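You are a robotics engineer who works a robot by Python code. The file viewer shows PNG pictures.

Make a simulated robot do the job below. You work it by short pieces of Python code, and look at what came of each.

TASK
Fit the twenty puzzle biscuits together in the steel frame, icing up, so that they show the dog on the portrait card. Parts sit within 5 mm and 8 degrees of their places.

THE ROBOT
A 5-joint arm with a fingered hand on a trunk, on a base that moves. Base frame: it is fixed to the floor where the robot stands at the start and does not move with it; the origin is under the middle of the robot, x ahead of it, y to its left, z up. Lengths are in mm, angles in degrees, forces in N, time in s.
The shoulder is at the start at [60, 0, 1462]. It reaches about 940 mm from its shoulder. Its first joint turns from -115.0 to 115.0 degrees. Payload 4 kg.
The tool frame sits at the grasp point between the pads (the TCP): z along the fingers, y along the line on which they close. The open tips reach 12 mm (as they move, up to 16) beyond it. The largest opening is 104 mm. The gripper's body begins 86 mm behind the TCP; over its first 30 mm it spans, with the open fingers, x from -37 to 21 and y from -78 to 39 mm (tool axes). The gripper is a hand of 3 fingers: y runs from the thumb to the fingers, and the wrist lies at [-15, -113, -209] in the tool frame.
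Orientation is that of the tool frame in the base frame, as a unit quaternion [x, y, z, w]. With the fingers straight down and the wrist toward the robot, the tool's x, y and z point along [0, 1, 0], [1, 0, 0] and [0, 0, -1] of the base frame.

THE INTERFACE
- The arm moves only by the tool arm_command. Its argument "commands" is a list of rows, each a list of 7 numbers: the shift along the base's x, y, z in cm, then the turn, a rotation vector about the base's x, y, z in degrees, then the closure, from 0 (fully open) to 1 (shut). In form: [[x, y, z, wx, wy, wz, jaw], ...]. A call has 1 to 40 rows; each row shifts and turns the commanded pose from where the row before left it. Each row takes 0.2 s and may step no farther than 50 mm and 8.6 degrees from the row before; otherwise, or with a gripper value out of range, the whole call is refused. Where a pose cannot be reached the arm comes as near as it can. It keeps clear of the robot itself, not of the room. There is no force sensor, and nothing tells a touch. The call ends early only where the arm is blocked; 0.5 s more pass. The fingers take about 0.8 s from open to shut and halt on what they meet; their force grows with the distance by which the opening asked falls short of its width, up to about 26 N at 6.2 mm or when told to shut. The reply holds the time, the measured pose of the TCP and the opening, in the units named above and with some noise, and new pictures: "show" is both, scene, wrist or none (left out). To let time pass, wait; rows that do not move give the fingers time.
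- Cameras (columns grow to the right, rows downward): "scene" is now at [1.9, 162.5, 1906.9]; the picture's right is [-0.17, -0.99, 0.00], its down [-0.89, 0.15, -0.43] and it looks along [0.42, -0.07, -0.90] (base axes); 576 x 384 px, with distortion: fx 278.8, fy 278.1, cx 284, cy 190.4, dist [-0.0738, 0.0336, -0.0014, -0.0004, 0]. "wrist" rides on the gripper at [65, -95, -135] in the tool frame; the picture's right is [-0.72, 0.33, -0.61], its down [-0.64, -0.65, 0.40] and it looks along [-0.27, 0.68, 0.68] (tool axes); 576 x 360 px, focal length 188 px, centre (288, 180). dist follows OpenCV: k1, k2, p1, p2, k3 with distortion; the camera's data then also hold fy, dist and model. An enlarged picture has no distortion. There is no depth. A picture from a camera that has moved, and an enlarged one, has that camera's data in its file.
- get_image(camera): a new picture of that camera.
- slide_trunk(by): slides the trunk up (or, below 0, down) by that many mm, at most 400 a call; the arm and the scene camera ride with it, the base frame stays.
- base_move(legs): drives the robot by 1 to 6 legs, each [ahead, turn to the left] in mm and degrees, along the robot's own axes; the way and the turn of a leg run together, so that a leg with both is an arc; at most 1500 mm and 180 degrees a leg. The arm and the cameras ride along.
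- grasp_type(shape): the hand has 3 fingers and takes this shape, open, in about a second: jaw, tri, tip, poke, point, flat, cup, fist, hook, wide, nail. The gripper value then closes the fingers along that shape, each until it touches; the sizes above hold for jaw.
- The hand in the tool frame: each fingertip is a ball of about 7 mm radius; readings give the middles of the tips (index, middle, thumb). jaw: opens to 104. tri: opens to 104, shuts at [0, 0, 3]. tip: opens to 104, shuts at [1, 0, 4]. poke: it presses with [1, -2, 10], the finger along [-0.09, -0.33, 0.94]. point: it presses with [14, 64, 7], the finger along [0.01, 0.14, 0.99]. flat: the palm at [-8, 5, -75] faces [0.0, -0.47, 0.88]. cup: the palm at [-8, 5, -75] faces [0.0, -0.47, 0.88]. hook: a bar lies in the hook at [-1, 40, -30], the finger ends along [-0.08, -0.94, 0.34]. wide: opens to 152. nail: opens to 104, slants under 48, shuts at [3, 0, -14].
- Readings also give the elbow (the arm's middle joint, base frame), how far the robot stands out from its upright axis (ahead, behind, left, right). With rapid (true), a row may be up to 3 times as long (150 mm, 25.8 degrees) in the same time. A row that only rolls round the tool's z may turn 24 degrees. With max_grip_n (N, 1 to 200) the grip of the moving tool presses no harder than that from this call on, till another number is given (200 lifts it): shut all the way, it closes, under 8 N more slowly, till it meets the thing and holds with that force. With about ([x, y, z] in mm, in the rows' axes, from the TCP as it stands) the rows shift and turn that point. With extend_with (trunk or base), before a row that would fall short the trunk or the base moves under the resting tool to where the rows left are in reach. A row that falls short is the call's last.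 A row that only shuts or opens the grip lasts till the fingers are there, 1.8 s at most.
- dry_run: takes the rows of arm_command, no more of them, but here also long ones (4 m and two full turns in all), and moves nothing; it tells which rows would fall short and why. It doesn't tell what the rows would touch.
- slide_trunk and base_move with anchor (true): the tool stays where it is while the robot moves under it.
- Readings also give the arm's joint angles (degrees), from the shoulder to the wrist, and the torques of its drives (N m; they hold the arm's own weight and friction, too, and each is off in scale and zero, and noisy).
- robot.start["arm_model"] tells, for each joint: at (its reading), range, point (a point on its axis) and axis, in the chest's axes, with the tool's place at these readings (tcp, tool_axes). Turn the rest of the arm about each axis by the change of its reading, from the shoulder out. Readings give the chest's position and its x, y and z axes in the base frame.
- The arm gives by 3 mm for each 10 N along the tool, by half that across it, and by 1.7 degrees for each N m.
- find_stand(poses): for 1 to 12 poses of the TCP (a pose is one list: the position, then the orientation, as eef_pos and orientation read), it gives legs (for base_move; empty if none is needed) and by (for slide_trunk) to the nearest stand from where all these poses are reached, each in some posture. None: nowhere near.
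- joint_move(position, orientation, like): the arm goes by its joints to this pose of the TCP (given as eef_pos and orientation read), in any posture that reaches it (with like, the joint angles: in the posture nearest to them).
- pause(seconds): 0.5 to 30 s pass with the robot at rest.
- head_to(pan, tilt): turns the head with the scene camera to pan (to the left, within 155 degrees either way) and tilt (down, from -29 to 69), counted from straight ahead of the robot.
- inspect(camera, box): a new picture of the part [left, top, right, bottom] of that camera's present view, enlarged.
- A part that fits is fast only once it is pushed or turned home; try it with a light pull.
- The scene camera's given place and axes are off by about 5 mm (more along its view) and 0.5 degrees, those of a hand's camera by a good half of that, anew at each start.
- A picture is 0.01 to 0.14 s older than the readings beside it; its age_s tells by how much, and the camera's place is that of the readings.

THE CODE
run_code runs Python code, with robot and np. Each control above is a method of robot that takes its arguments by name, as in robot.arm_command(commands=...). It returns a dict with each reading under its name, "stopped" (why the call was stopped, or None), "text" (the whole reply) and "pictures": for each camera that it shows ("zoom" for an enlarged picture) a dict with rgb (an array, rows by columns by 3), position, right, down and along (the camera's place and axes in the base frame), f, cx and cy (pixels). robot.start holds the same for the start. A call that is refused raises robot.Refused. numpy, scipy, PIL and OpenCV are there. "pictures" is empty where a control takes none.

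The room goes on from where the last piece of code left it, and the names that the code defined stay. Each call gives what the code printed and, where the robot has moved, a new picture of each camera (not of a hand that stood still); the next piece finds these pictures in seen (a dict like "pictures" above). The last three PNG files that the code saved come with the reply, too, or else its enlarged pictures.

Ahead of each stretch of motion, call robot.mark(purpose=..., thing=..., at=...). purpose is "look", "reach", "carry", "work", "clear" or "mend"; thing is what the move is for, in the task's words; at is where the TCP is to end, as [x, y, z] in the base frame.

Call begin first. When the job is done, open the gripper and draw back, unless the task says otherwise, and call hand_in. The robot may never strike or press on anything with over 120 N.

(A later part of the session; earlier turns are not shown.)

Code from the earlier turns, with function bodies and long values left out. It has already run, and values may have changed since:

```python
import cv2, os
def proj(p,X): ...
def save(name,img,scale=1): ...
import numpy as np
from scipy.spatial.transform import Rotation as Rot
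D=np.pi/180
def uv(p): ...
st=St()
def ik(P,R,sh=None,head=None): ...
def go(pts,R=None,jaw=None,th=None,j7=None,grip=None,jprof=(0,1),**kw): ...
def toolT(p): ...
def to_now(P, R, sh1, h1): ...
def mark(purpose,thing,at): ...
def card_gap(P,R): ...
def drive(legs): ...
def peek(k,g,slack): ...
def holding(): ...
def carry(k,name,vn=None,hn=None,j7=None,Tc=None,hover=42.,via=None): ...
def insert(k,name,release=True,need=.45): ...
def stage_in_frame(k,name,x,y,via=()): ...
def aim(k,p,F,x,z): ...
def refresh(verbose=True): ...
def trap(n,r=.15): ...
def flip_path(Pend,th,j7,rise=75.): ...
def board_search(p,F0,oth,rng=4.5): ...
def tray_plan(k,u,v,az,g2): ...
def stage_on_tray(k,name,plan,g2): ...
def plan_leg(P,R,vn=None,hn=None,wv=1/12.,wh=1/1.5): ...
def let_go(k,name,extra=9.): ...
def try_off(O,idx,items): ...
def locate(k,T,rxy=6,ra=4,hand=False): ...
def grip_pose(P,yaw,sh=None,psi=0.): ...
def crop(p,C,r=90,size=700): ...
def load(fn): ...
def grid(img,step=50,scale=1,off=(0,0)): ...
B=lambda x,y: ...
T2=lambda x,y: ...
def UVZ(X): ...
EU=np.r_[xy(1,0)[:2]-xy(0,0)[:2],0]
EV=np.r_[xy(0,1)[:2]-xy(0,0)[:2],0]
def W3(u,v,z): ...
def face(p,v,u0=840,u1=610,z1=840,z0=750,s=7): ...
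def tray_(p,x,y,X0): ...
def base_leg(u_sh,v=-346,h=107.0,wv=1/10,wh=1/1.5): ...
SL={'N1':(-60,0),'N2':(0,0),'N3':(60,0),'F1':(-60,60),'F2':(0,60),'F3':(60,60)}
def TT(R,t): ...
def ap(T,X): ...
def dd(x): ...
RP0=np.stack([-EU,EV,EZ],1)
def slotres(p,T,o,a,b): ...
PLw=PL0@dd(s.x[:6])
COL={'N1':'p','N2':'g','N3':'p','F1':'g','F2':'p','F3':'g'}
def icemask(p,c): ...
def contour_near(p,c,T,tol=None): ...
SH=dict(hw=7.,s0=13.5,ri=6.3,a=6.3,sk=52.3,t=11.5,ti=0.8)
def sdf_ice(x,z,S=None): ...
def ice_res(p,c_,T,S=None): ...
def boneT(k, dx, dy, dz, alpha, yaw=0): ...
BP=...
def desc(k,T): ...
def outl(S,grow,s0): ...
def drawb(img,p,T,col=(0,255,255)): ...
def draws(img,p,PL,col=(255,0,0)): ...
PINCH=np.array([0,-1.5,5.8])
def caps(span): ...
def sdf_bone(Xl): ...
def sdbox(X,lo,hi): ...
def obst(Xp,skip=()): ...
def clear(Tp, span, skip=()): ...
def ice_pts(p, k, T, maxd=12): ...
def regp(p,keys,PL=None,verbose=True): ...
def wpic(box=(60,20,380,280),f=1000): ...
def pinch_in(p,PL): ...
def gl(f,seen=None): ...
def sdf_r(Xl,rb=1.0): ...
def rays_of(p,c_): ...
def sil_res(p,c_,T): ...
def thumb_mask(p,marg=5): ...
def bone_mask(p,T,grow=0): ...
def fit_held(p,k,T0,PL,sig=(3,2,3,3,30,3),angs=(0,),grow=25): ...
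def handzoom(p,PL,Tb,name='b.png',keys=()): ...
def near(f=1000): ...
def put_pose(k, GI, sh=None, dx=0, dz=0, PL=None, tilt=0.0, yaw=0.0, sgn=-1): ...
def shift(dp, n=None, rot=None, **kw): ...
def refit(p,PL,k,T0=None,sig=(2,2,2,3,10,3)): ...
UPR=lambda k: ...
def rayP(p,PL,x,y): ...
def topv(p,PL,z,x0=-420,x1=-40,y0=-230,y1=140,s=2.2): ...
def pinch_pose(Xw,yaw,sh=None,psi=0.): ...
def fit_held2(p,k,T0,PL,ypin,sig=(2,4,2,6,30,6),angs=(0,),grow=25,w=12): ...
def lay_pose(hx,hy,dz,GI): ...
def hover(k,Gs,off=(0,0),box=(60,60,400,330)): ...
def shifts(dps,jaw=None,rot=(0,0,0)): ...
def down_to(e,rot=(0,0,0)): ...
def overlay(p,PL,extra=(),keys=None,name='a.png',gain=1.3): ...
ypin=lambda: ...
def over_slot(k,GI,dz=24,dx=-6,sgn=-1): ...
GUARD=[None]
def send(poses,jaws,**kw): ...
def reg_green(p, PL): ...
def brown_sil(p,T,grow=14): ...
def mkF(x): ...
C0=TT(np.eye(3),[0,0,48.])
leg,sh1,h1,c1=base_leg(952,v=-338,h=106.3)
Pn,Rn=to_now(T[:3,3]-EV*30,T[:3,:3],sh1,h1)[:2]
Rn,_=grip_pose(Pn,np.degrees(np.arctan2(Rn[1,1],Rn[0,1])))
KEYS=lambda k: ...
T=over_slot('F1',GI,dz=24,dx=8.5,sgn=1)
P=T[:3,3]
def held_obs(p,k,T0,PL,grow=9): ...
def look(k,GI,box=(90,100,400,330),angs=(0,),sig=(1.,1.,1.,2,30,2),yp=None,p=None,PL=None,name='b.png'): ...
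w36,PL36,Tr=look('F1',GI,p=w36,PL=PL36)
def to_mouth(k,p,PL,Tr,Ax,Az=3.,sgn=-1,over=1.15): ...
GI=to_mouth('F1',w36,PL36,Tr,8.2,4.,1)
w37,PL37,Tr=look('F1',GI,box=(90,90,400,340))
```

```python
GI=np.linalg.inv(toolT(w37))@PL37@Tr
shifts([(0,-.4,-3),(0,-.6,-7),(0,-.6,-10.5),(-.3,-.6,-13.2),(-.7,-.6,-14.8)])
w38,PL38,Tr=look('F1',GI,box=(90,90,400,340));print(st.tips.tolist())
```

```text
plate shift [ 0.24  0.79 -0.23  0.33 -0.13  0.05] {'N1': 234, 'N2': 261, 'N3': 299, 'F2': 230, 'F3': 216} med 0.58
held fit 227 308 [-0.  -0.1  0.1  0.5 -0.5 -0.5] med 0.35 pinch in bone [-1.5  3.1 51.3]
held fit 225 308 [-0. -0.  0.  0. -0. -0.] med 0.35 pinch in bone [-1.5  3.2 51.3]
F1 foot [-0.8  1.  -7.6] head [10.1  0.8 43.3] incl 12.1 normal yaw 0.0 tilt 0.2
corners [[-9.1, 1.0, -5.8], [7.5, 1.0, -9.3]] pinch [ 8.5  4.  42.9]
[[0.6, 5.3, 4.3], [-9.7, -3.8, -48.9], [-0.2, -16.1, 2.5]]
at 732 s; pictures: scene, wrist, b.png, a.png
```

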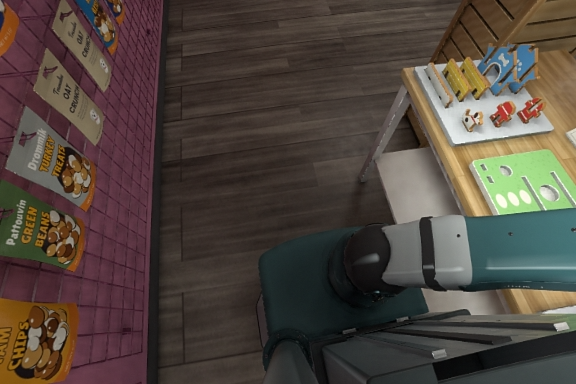

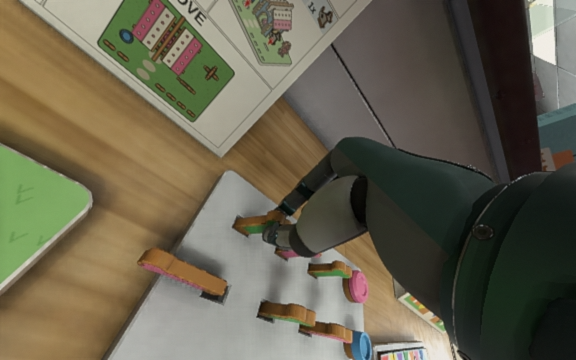

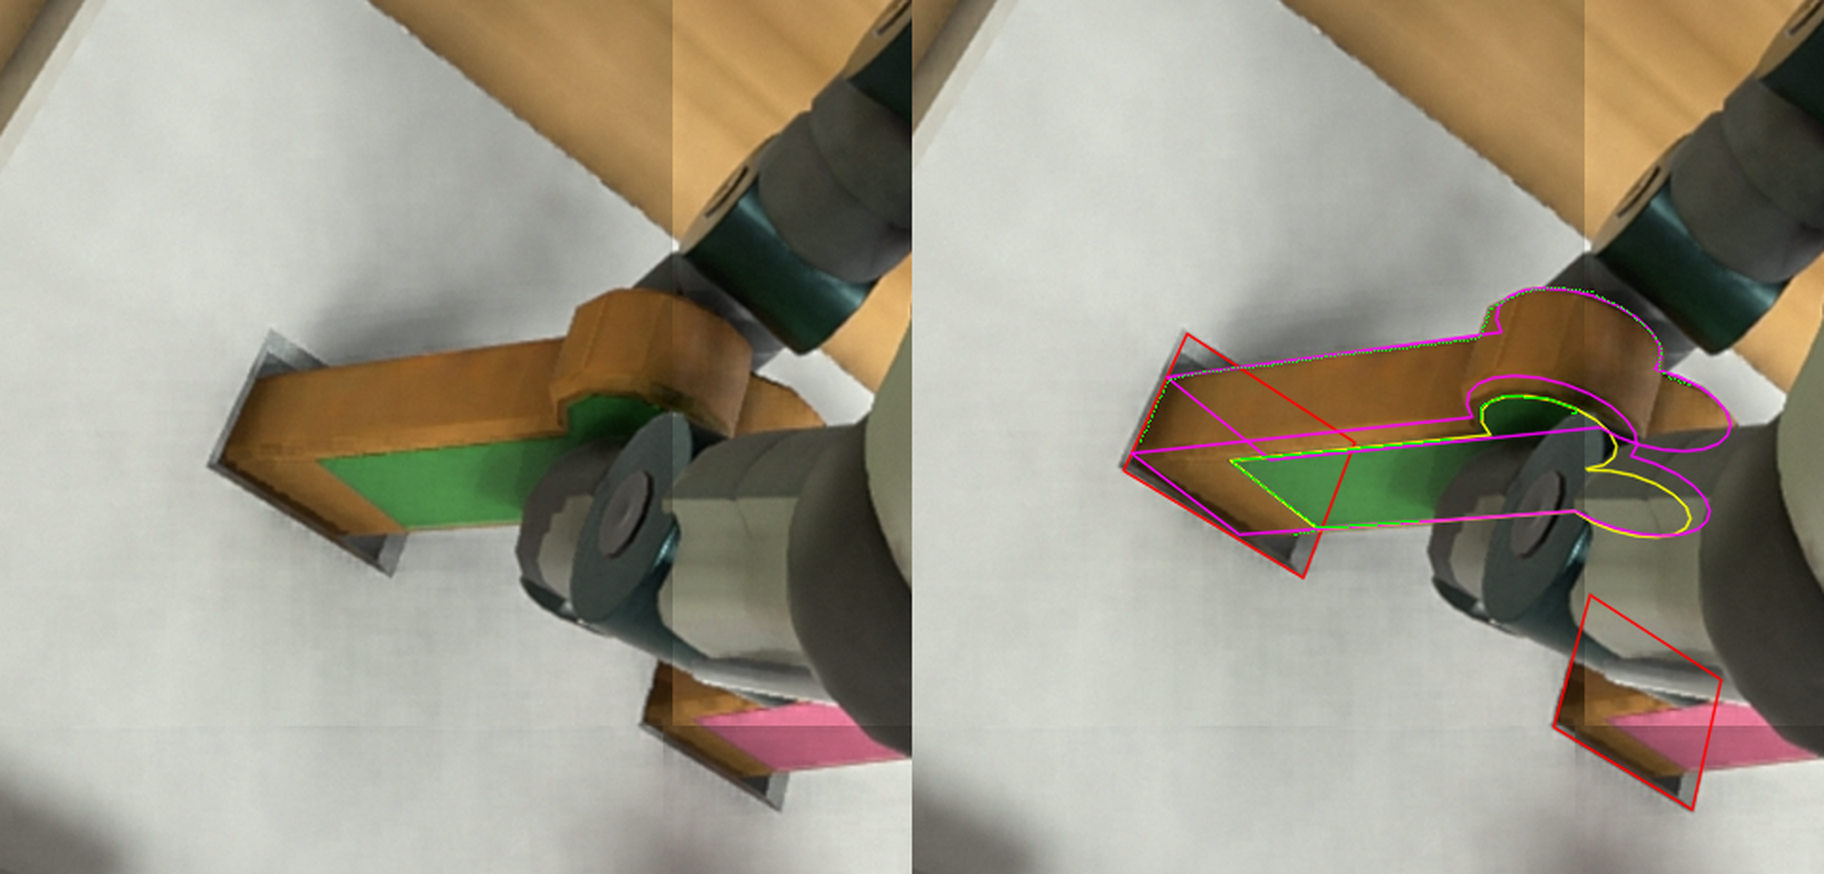

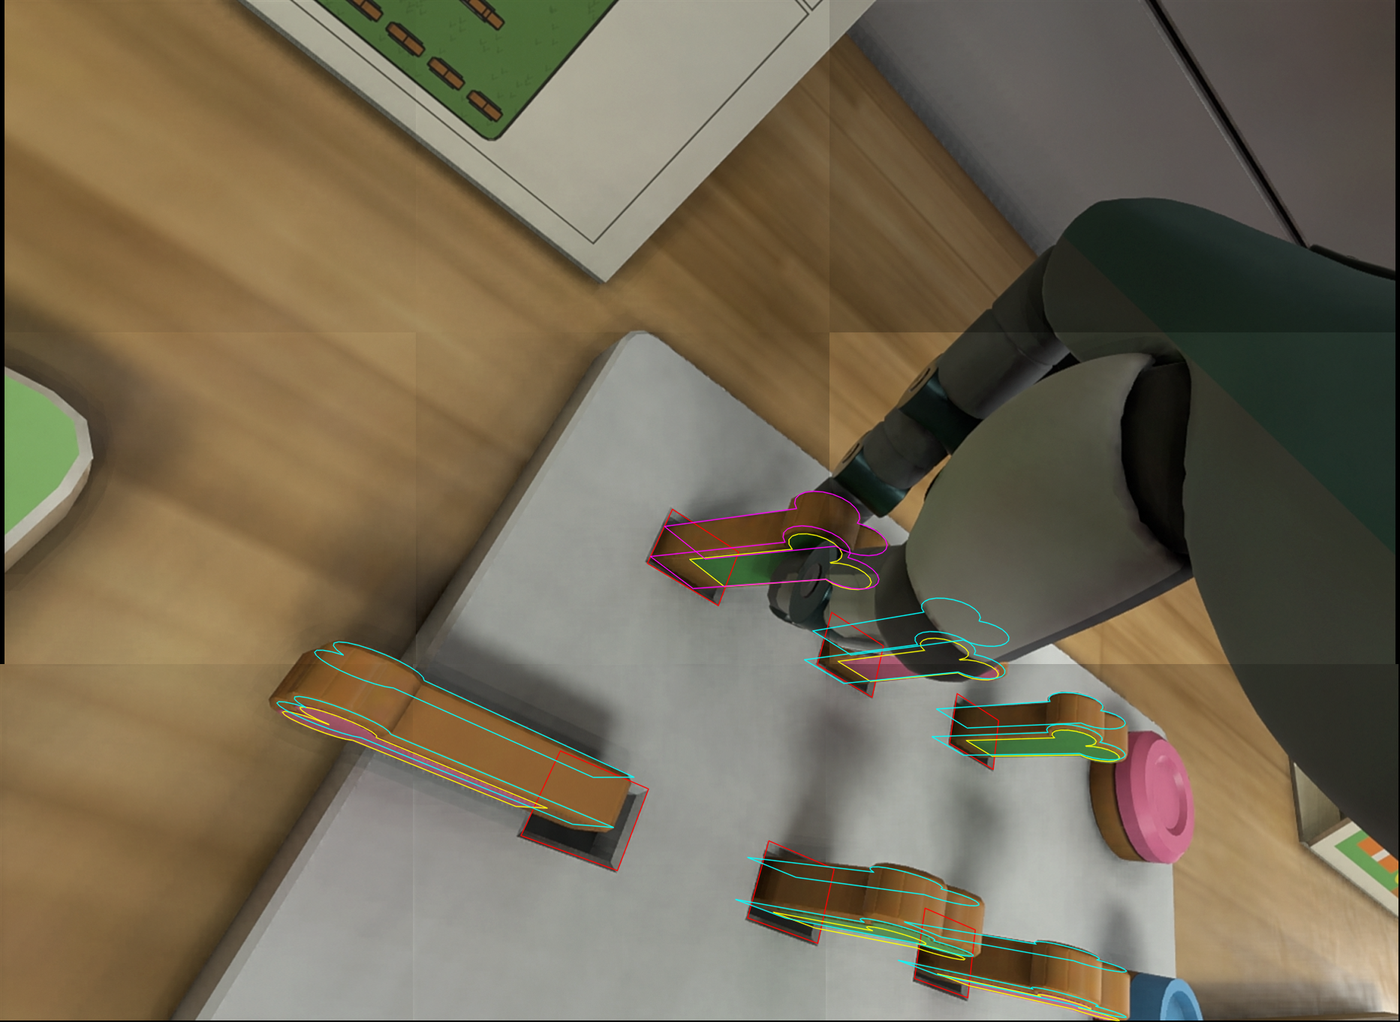

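```python
GI=np.linalg.inv(toolT(w38))@PL38@Tr
shifts([(-2.5,-.2,-.6),(-6,-.5,-1.1),(-9,-.7,-1.7),(-10.3,-.8,-2)])
w39,PL39,Tr=look('F1',GI,box=(90,90,400,340),angs=(-7,-11));print(st.tips.tolist())
Tp=np.linalg.inv(PL39)@toolT(w39);BP['F1']=Tr;print(clear(Tp,42),clear(Tp,50))
```

```text
plate shift [-0.53  0.49  0.4   0.06 -0.03  0.18] {'N1': 219, 'N2': 261, 'N3': 243, 'F2': 349, 'F3': 218} med 0.55
held fit 206 270 [ 0.3 -0.1  0.2 -0.9 -5.8 -0.5] med 0.40 pinch in bone [-1.1  3.2 51.4]
held fit 234 272 [ 0.  -0.   0.   0.  -0.  -0.1] med 0.44 pinch in bone [-1.1  3.2 51.4]
held fit 232 272 [ 0.3 -0.1  0.1 -0.9 -1.9 -0.3] med 0.45 pinch in bone [-1.   3.2 51.5]
held fit 234 272 [ 0.  -0.   0.   0.1  0.  -0.2] med 0.44 pinch in bone [-1.1  3.2 51.4]
F1 foot [ -0.9  -0.4 -11.3] head [-1.1  0.3 40.6] incl -0.2 normal yaw -0.5 tilt -0.8
corners [[-9.4, -0.3, -11.4], [7.6, -0.5, -11.3]] pinch [-2.1  3.5 40. ]
[[0.6, 5.3, 4.3], [-9.7, -3.8, -48.9], [-0.2, -16.1, 2.5]]
{'F1': (3.3, 'th')} {'F1': (7.2, 'th')}
at 733 s; pictures: scene, wrist, b.png, a.png
```

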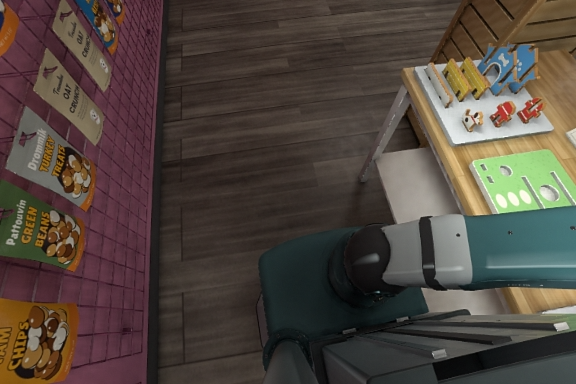

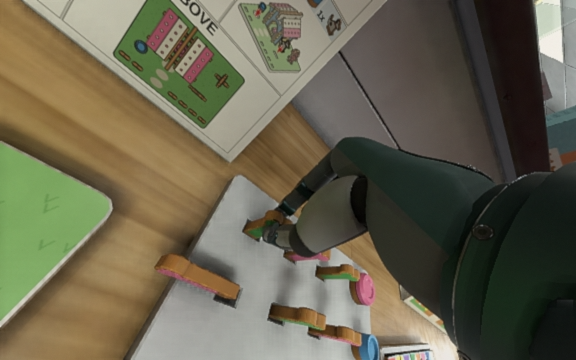

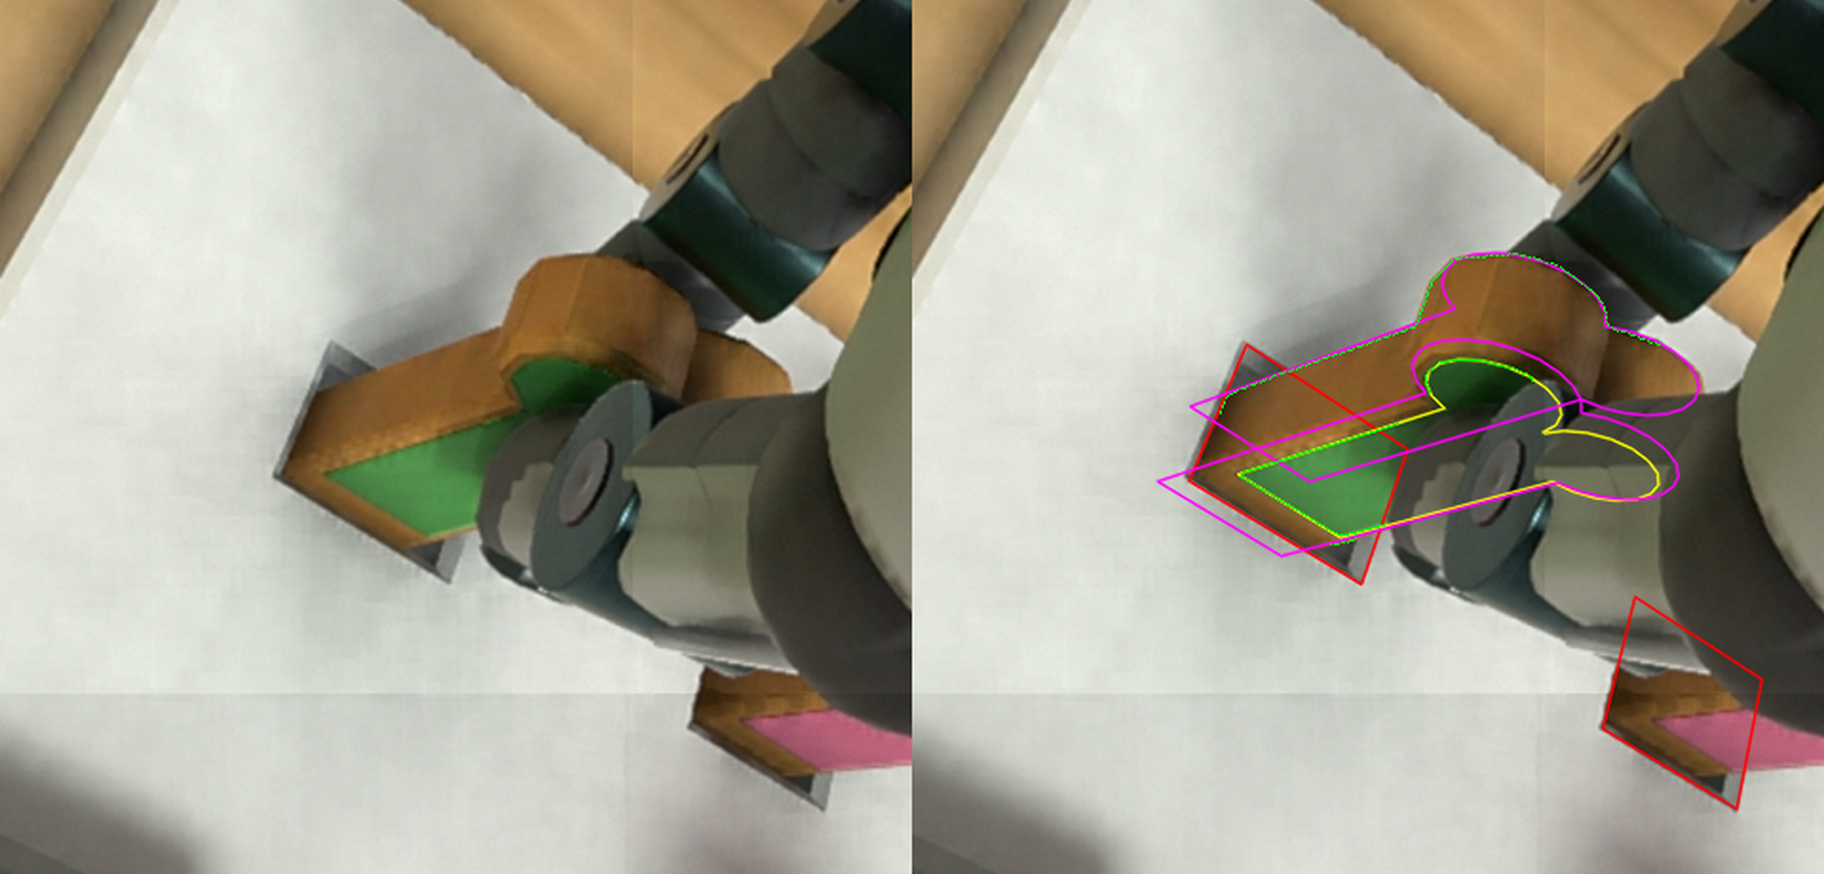

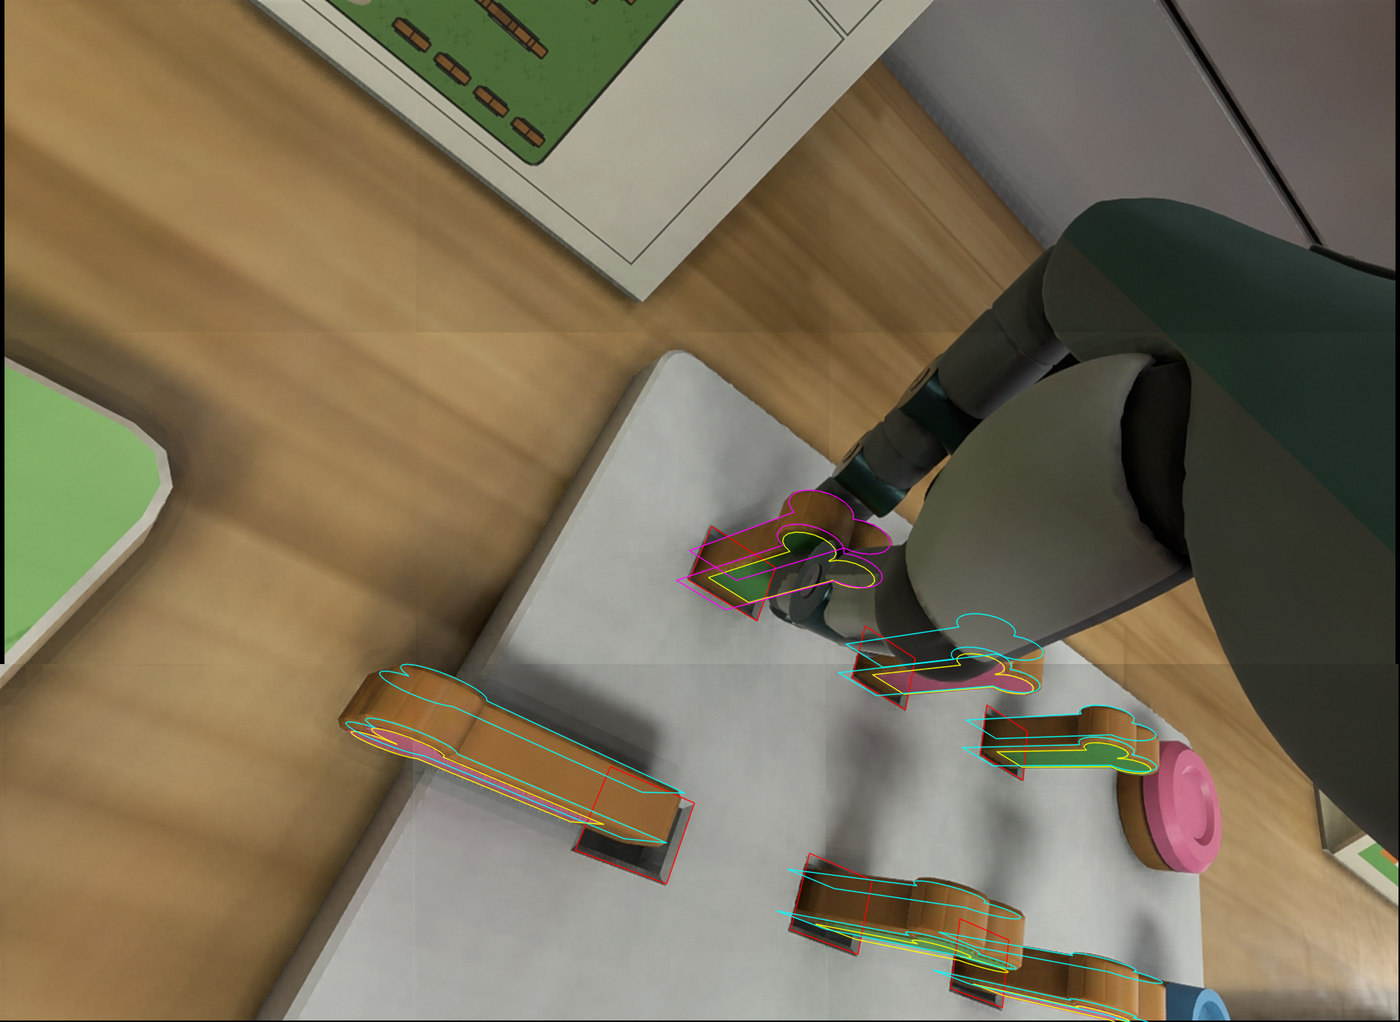

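```python
mark('clear','far-left bone biscuit',st.cp+[0,0,55])
r=send([(st.cp,st.cR)],[0.725]);print(st.tips.tolist())
assert st.tips[2][1]<-19 and st.tips[0][1]>17
BP['F1']=boneT('F1',-0.6,0,-10.55,0)
Gs=51.
leg,sh1,h1,c1=base_leg(1015,v=-341,h=107.0);print(leg,uv(sh1),h1)
P,R,ph=pinch_pose(ap(PLw@BP['N1'],[1.,-1.5,Gs])[0],16.6,sh1);print(ph,ik(P,R,sh1,h1))
shifts([(0,-1.5,3),(-.5,-3,13),(-1,-4,28),(-1,-14,45),(0,-30,55)])
mark('mend','left near bone biscuit',P)
drive([leg]);print(uv(st.sh),st.head,UVZ(st.p))
P,R,ph=pinch_pose(ap(PLw@BP['N1'],[1.,-1.5,Gs])[0],16.6);print(ph,ik(P,R));assert ik(P,R)['j1']<111.3
GUARD[0]=10
go([P+[0,0,58]+EU*4,P+[0,0,30]],R=grip_pose(P+[0,0,30],17.5)[0],vmax=28.)
GUARD[0]=None
KEYS=lambda k:[j for j in BP if j!=k]
w40,PL40,e=hover('N1',Gs,(1.,-1.5),box=(90,80,420,340))
```

```text
[[-0.5, 22.5, 4.0], [-8.5, -3.7, -46.4], [1.3, -23.4, 2.5]]
[75.0, -1.3] [1014.99999114 -340.78889011] 106.99533993532707
-14.502453966754887 {'j1': np.float64(108.8), 'j2': np.float64(43.3), 'j4': np.float64(82.9), 'j6': np.float64(14.5), 'j7': np.float64(-23.3), 'd': 523, 'err': np.float64(0.0)}
drive ([[75.0, -1.3]], 75.1, 0.9, -1.38) base uv [ 955. -342.] head 106.9 
[1015.25215786 -341.40652557] 106.94729299165257 [809.07160142 293.57255334 865.8       ]
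-14.50487344184992 {'j1': np.float64(108.7), 'j2': np.float64(43.5), 'j4': np.float64(82.8), 'j6': np.float64(14.4), 'j7': np.float64(-23.3), 'd': 524, 'err': np.float64(0.0)}
least clearance (15.0, 'idx', 'N1')
plate shift [ 0.69  1.9  -0.47 -0.17 -0.46 -0.28] {'N1': 227, 'N2': 286, 'N3': 260, 'F3': 268, 'F1': 205} med 0.56
pinch in bone [30.3 -3.8 52.3] plate [-1.3 -2.1 29.3] closing line in bone [ 0.02   1.    -0.018] [[-0.5, 22.5, 4.0], [-8.5, -3.7, -46.4], [1.4, -21.6, 3.0]] [108.8  34.3   0.   94.6   0.   11.5 -21.8]
{}
at 738 s; pictures: scene, wrist, a.png
```

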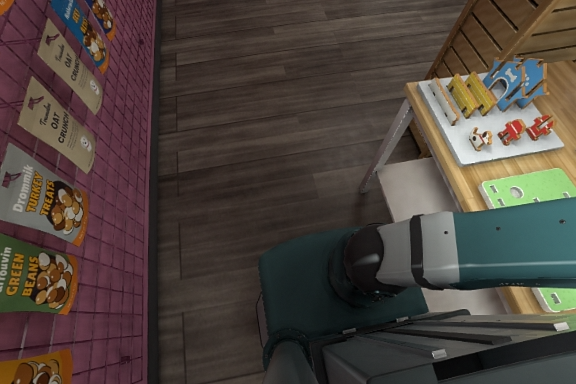

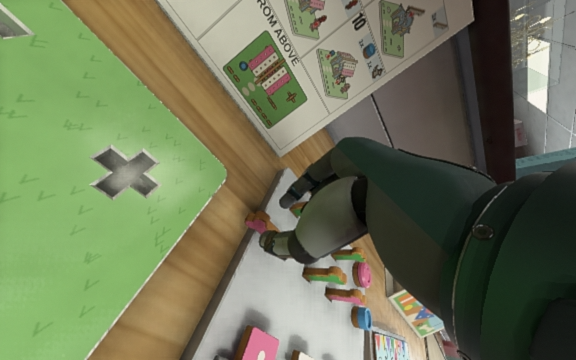

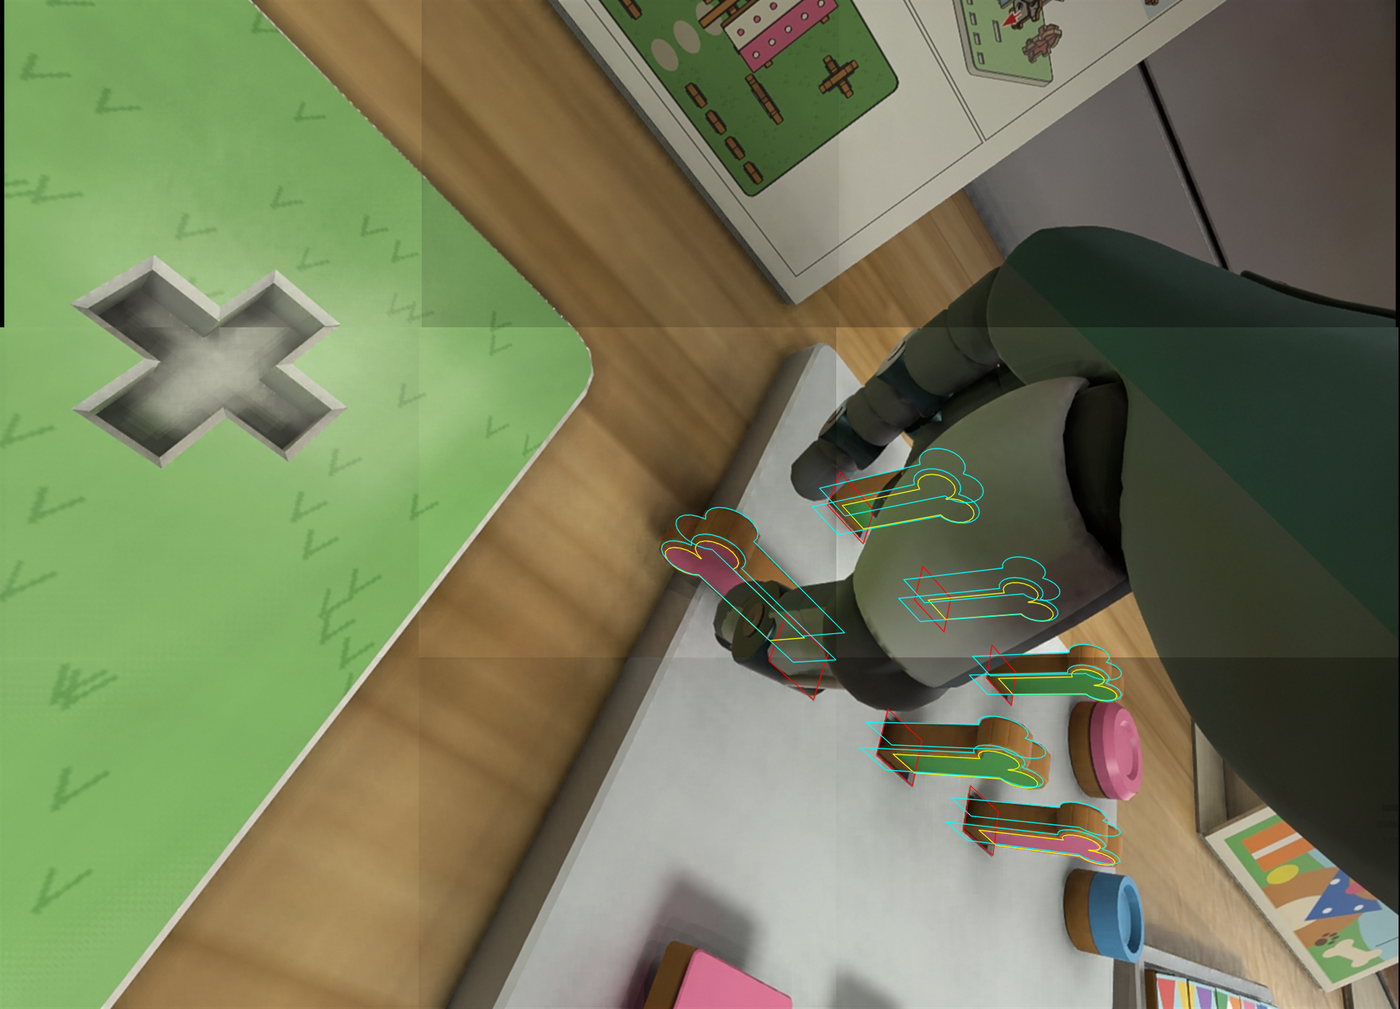

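```python
down_to(e*[0.8,0.8,1]-[0,0,0.3],rot=(-.8,0,1.2))
w41,PL41,e=hover('N1',Gs,(1.,-1.5),box=(90,80,420,340));w41['_c']=[];handzoom(w41,PL41,PL41@BP['N1'])
```

```text
plate shift [ 1.07  3.19 -0.08  0.1  -0.27 -0.14] {'N1': 201, 'N2': 220, 'N3': 298, 'F2': 230, 'F3': 289} med 0.46
pinch in bone [ 0.4 -1.5 51.1] plate [-0.1  0.  -0.6] closing line in bone [0.008 1.    0.003] [[-0.5, 22.5, 4.0], [-8.5, -3.7, -46.4], [1.4, -21.6, 3.0]] [108.7  37.5   0.   94.6   0.    8.4 -23.4]
{'plate': (5.5, 'idx')}
at 740 s; pictures: scene, wrist, a.png, b.png
```

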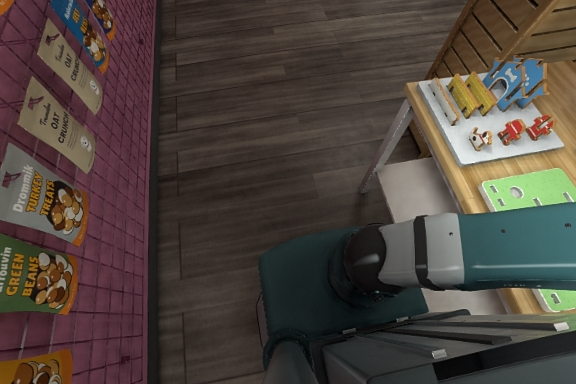

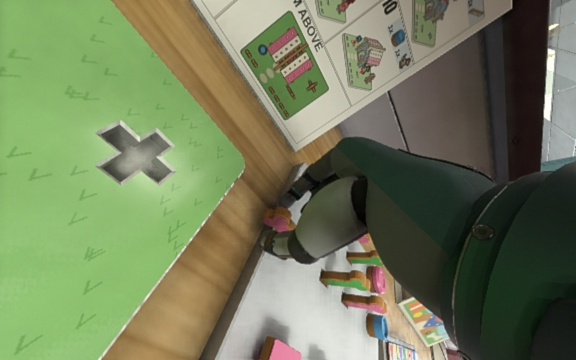

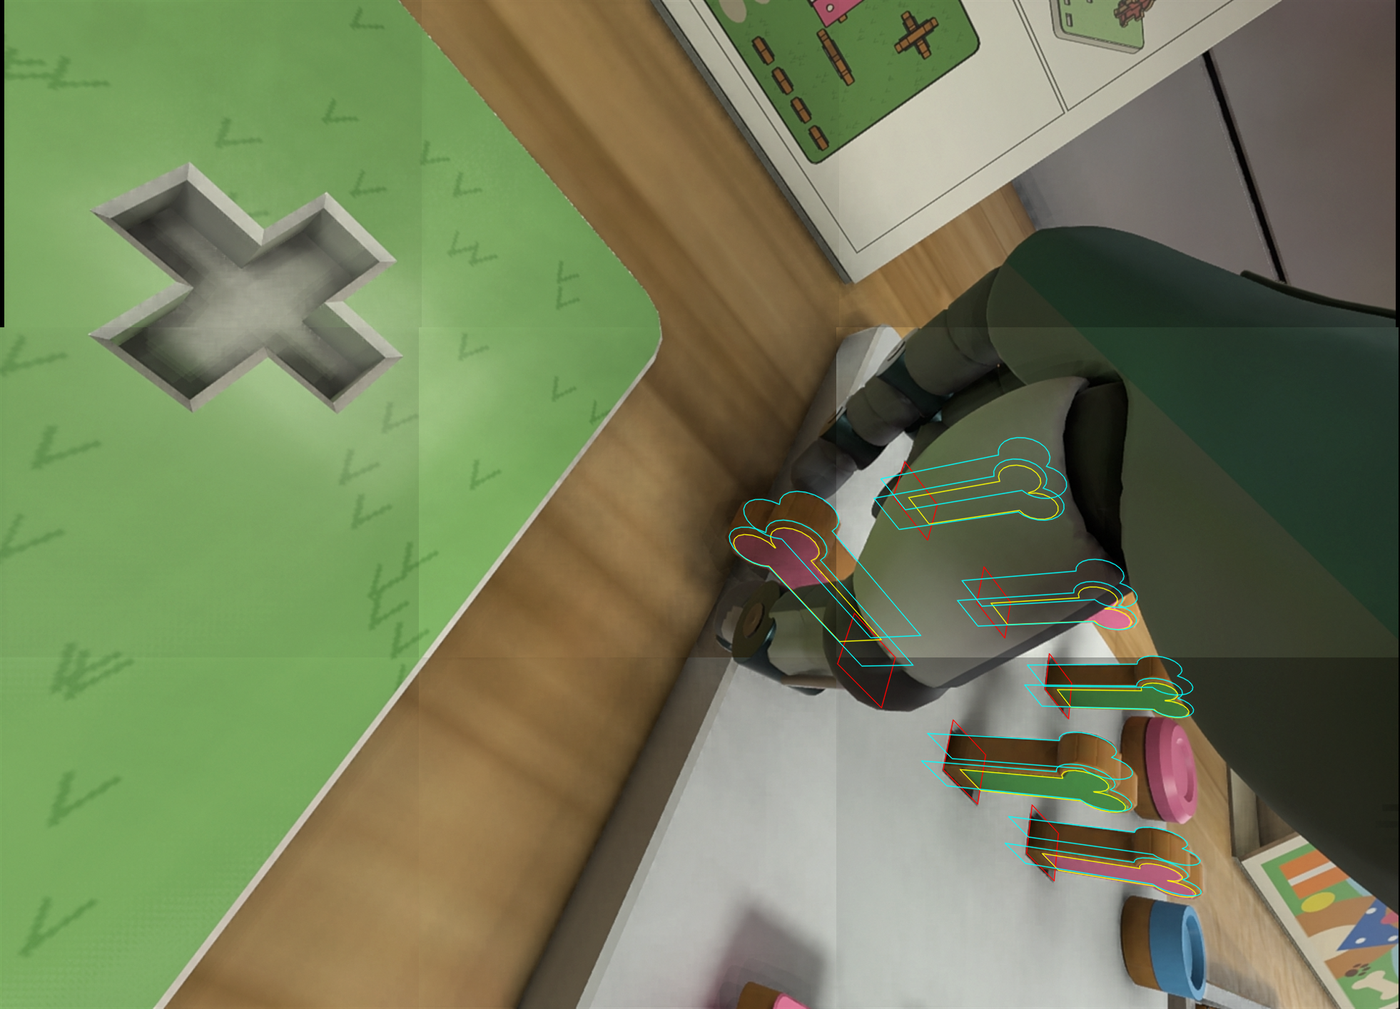

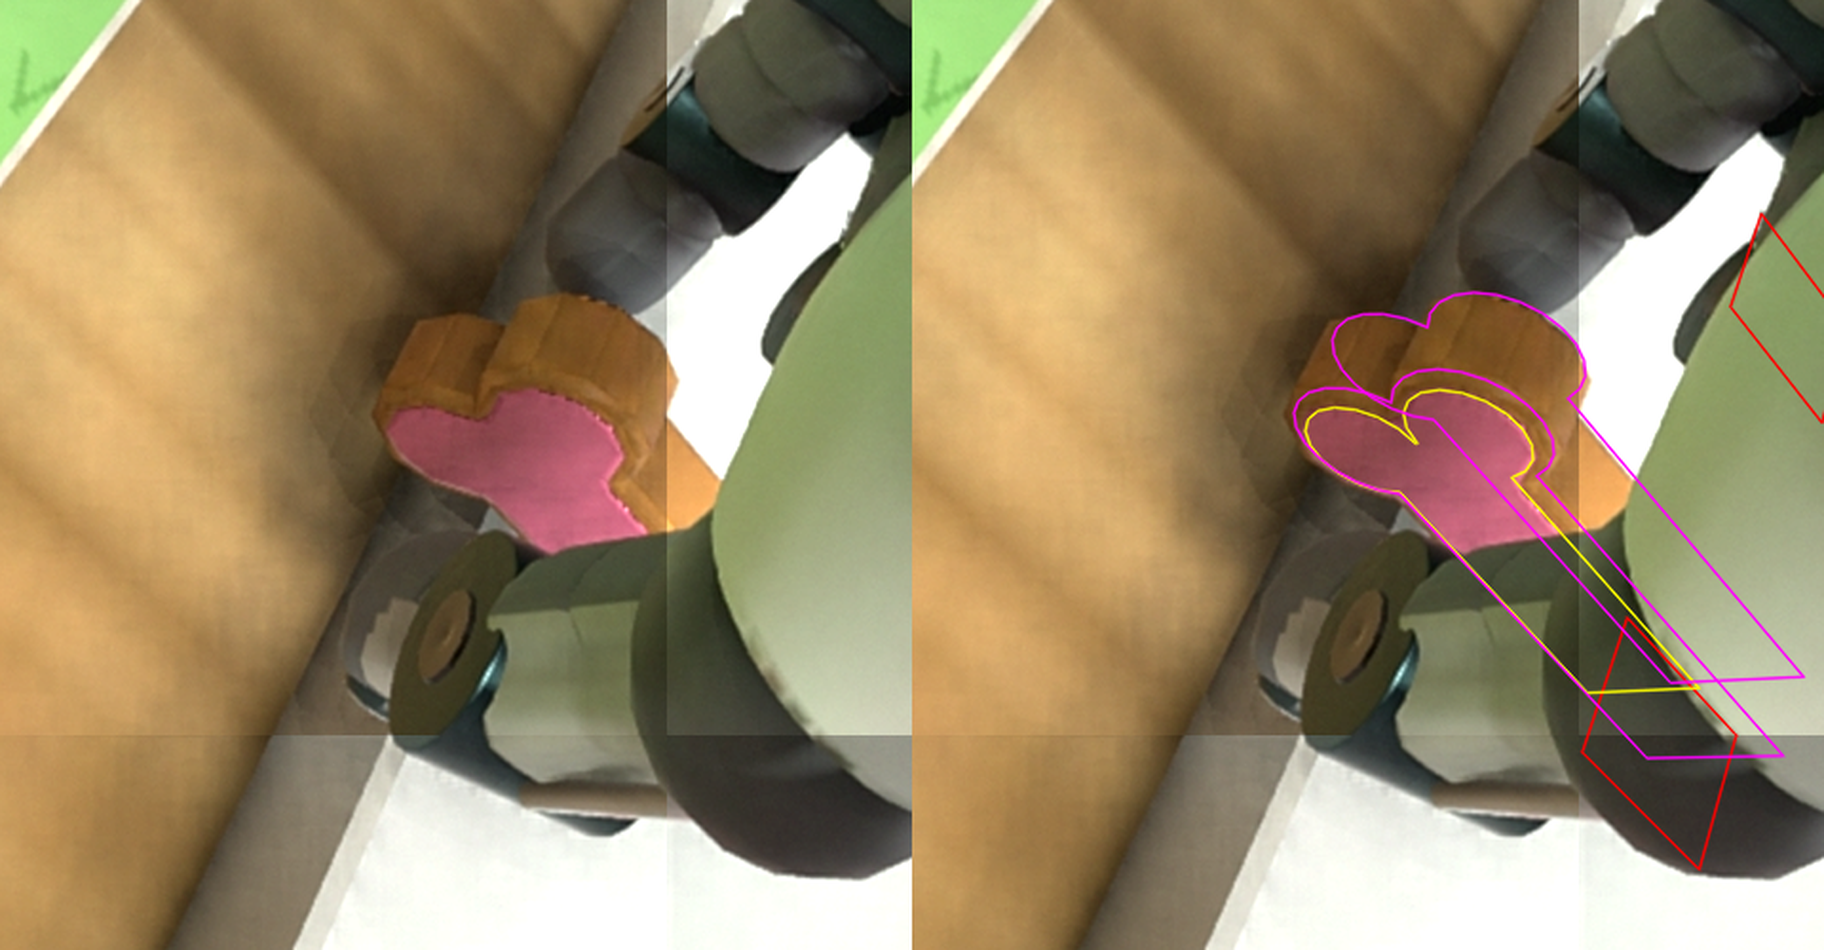

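```python
import inspect as _insp
print(st.cp, np.round(st.cR,3))
print(BP['N1'])
p=robot.get_image(camera='wrist')
print(p['text'][:1500])
```

```text
<lambda> ()
[412.48189834 971.10991576 781.72248367] [[-0.312  0.947  0.075]
 [ 0.91   0.321 -0.265]
 [-0.275 -0.014 -0.961]]
[[ 2.33560729e-03  1.58175099e-02 -9.99872167e-01 -6.24597732e+01]
 [ 5.80771017e-03  9.99857817e-01  1.58308491e-02  1.29523590e+00]
 [ 9.99980408e-01 -5.84394240e-03  2.24341169e-03  9.16288205e+00]
 [ 0.00000000e+00  0.00000000e+00  0.00000000e+00  1.00000000e+00]]
taken
at 740 s; pictures: none, as the robot has not moved
```

```python
import dis, types
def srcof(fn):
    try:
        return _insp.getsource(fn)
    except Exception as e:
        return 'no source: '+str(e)
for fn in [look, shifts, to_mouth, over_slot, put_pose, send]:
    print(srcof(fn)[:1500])
print(type(p['pictures']), list(p['pictures'].keys()))
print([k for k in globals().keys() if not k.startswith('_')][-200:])
```

```text
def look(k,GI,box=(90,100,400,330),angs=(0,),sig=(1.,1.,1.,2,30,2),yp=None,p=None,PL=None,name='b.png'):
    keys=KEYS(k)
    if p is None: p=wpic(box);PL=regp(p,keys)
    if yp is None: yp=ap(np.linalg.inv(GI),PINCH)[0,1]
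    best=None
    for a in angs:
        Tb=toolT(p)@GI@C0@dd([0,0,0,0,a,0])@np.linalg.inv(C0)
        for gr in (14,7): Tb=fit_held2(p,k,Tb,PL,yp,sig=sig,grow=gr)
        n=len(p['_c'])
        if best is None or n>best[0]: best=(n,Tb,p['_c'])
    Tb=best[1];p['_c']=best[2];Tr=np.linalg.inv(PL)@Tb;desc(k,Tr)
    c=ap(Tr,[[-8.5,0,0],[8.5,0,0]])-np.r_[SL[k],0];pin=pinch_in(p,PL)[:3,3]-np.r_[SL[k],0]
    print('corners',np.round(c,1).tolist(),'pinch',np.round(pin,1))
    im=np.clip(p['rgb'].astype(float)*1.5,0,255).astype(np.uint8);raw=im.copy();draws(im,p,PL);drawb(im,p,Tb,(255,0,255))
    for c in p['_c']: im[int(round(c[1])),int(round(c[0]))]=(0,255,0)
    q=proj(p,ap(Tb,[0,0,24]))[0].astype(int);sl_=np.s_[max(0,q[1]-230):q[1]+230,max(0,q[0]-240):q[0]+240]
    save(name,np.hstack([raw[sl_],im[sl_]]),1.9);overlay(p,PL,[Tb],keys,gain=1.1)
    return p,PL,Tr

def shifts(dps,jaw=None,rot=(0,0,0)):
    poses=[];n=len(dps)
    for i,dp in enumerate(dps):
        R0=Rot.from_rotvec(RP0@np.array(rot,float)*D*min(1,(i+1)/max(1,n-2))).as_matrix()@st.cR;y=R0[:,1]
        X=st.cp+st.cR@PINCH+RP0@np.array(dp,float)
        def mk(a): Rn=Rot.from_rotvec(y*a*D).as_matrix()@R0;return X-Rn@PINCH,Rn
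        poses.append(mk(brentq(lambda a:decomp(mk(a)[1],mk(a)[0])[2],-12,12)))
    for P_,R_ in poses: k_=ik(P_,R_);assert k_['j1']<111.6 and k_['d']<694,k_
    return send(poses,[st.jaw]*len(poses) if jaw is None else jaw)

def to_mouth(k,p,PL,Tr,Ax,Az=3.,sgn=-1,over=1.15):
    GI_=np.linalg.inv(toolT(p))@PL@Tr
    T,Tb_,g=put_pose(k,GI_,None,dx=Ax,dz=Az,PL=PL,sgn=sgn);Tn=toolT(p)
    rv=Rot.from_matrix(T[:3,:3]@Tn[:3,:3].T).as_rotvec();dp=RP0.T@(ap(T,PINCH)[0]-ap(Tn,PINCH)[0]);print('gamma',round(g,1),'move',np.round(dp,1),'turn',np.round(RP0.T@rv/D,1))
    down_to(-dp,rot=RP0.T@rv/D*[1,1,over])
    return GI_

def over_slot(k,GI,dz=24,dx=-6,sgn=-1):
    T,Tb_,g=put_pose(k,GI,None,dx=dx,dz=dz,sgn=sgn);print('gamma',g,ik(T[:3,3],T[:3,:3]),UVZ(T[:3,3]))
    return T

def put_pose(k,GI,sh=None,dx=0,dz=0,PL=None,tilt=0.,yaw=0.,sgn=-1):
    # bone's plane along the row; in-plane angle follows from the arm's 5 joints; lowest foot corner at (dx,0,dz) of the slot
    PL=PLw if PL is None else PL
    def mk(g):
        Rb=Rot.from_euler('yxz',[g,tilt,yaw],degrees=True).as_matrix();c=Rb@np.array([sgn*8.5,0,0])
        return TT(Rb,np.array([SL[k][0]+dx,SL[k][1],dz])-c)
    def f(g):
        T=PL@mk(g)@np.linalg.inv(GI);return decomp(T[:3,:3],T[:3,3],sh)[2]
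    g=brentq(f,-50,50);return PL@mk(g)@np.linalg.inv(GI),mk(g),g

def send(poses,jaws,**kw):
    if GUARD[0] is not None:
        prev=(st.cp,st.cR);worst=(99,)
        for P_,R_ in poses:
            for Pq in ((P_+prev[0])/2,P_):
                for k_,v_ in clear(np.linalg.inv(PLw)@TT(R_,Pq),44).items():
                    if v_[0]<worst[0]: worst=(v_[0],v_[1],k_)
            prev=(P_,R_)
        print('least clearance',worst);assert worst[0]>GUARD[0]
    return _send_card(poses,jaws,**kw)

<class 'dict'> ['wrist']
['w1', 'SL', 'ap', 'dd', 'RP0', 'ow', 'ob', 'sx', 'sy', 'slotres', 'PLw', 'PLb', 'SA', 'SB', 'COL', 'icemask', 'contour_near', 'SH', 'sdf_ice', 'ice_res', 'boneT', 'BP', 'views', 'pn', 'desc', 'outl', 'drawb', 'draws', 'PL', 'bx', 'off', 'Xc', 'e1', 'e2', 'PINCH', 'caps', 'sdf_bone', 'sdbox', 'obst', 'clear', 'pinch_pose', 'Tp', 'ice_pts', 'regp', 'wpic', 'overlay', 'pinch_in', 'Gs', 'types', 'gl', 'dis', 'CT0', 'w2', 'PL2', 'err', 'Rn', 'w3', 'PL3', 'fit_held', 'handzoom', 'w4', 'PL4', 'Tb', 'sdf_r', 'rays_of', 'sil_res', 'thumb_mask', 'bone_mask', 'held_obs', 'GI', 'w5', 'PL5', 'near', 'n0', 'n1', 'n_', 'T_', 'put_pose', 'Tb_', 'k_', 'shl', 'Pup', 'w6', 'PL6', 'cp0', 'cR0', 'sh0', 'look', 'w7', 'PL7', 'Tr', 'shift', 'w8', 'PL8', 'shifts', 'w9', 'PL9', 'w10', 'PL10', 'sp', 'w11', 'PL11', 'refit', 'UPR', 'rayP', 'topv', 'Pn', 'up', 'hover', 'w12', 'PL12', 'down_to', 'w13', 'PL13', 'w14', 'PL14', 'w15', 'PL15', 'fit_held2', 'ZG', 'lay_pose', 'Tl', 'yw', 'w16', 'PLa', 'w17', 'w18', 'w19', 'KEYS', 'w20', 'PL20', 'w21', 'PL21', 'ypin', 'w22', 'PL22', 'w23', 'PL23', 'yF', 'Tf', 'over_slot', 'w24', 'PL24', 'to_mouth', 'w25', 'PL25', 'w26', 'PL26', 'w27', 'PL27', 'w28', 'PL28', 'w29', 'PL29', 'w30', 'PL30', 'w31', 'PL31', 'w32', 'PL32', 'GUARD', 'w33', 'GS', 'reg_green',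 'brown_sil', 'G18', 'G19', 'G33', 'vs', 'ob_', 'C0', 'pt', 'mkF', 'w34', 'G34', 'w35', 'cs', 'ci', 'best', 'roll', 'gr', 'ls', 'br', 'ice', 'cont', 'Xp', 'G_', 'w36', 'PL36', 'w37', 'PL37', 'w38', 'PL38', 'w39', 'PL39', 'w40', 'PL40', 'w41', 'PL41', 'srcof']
at 740 s; pictures: none, as the robot has not moved
```

```python
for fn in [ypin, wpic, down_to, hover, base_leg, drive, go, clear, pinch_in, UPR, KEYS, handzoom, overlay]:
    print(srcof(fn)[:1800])
print(GUARD, st.jaw)
pp=wpic((90,100,400,330));PLq=regp(pp,KEYS('N1'));overlay(pp,PLq,[PLq@BP['N1']],KEYS('N1'),gain=1.2)
print(np.round(np.linalg.inv(BP['N1'])@pinch_in(pp,PLq),2))
```

```text
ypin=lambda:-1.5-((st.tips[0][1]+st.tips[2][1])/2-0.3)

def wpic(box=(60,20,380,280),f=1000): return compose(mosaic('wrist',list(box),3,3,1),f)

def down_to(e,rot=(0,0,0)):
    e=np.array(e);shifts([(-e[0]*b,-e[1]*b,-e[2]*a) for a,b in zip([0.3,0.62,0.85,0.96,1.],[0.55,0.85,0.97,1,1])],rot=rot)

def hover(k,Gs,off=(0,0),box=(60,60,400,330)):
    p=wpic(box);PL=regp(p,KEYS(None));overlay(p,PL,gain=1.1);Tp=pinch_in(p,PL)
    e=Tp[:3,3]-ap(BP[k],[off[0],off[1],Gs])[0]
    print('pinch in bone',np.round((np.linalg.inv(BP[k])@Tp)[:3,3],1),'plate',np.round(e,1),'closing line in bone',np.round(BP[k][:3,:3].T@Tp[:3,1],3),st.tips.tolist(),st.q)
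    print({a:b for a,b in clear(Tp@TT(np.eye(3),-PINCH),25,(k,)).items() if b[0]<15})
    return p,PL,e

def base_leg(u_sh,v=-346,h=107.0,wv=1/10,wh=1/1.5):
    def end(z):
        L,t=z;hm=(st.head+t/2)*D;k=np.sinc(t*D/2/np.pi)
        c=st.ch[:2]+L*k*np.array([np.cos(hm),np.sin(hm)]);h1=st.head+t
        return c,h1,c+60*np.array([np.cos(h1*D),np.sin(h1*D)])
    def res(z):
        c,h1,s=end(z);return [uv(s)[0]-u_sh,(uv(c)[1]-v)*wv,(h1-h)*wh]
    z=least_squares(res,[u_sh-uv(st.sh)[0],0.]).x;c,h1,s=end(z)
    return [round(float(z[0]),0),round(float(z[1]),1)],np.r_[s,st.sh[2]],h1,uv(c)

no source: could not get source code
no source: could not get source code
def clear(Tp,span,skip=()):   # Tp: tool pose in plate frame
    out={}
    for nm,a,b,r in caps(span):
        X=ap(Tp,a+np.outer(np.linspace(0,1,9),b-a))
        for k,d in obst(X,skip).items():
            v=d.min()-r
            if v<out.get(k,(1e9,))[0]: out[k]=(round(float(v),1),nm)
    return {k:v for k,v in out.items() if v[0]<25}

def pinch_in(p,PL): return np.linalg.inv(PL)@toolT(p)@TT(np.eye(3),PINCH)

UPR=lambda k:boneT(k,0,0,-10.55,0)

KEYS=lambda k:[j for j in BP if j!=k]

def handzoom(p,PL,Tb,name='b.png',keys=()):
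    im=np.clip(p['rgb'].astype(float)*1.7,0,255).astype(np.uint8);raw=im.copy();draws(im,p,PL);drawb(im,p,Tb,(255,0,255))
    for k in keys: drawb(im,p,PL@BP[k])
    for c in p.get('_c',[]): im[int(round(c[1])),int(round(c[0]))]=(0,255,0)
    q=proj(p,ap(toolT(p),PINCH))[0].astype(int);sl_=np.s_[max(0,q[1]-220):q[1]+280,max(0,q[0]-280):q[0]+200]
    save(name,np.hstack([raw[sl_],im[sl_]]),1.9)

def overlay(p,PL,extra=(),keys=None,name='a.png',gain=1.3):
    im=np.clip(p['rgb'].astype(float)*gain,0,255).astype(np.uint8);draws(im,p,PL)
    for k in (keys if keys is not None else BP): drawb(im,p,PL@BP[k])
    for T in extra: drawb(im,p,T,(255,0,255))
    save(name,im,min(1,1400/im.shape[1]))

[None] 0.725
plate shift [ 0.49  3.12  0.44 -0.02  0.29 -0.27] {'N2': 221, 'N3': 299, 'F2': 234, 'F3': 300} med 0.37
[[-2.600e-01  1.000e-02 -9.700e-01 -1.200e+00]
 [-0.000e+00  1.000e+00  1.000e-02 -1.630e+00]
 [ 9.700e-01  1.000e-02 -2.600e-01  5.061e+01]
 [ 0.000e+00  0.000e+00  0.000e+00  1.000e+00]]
at 740 s; pictures: a.png
```

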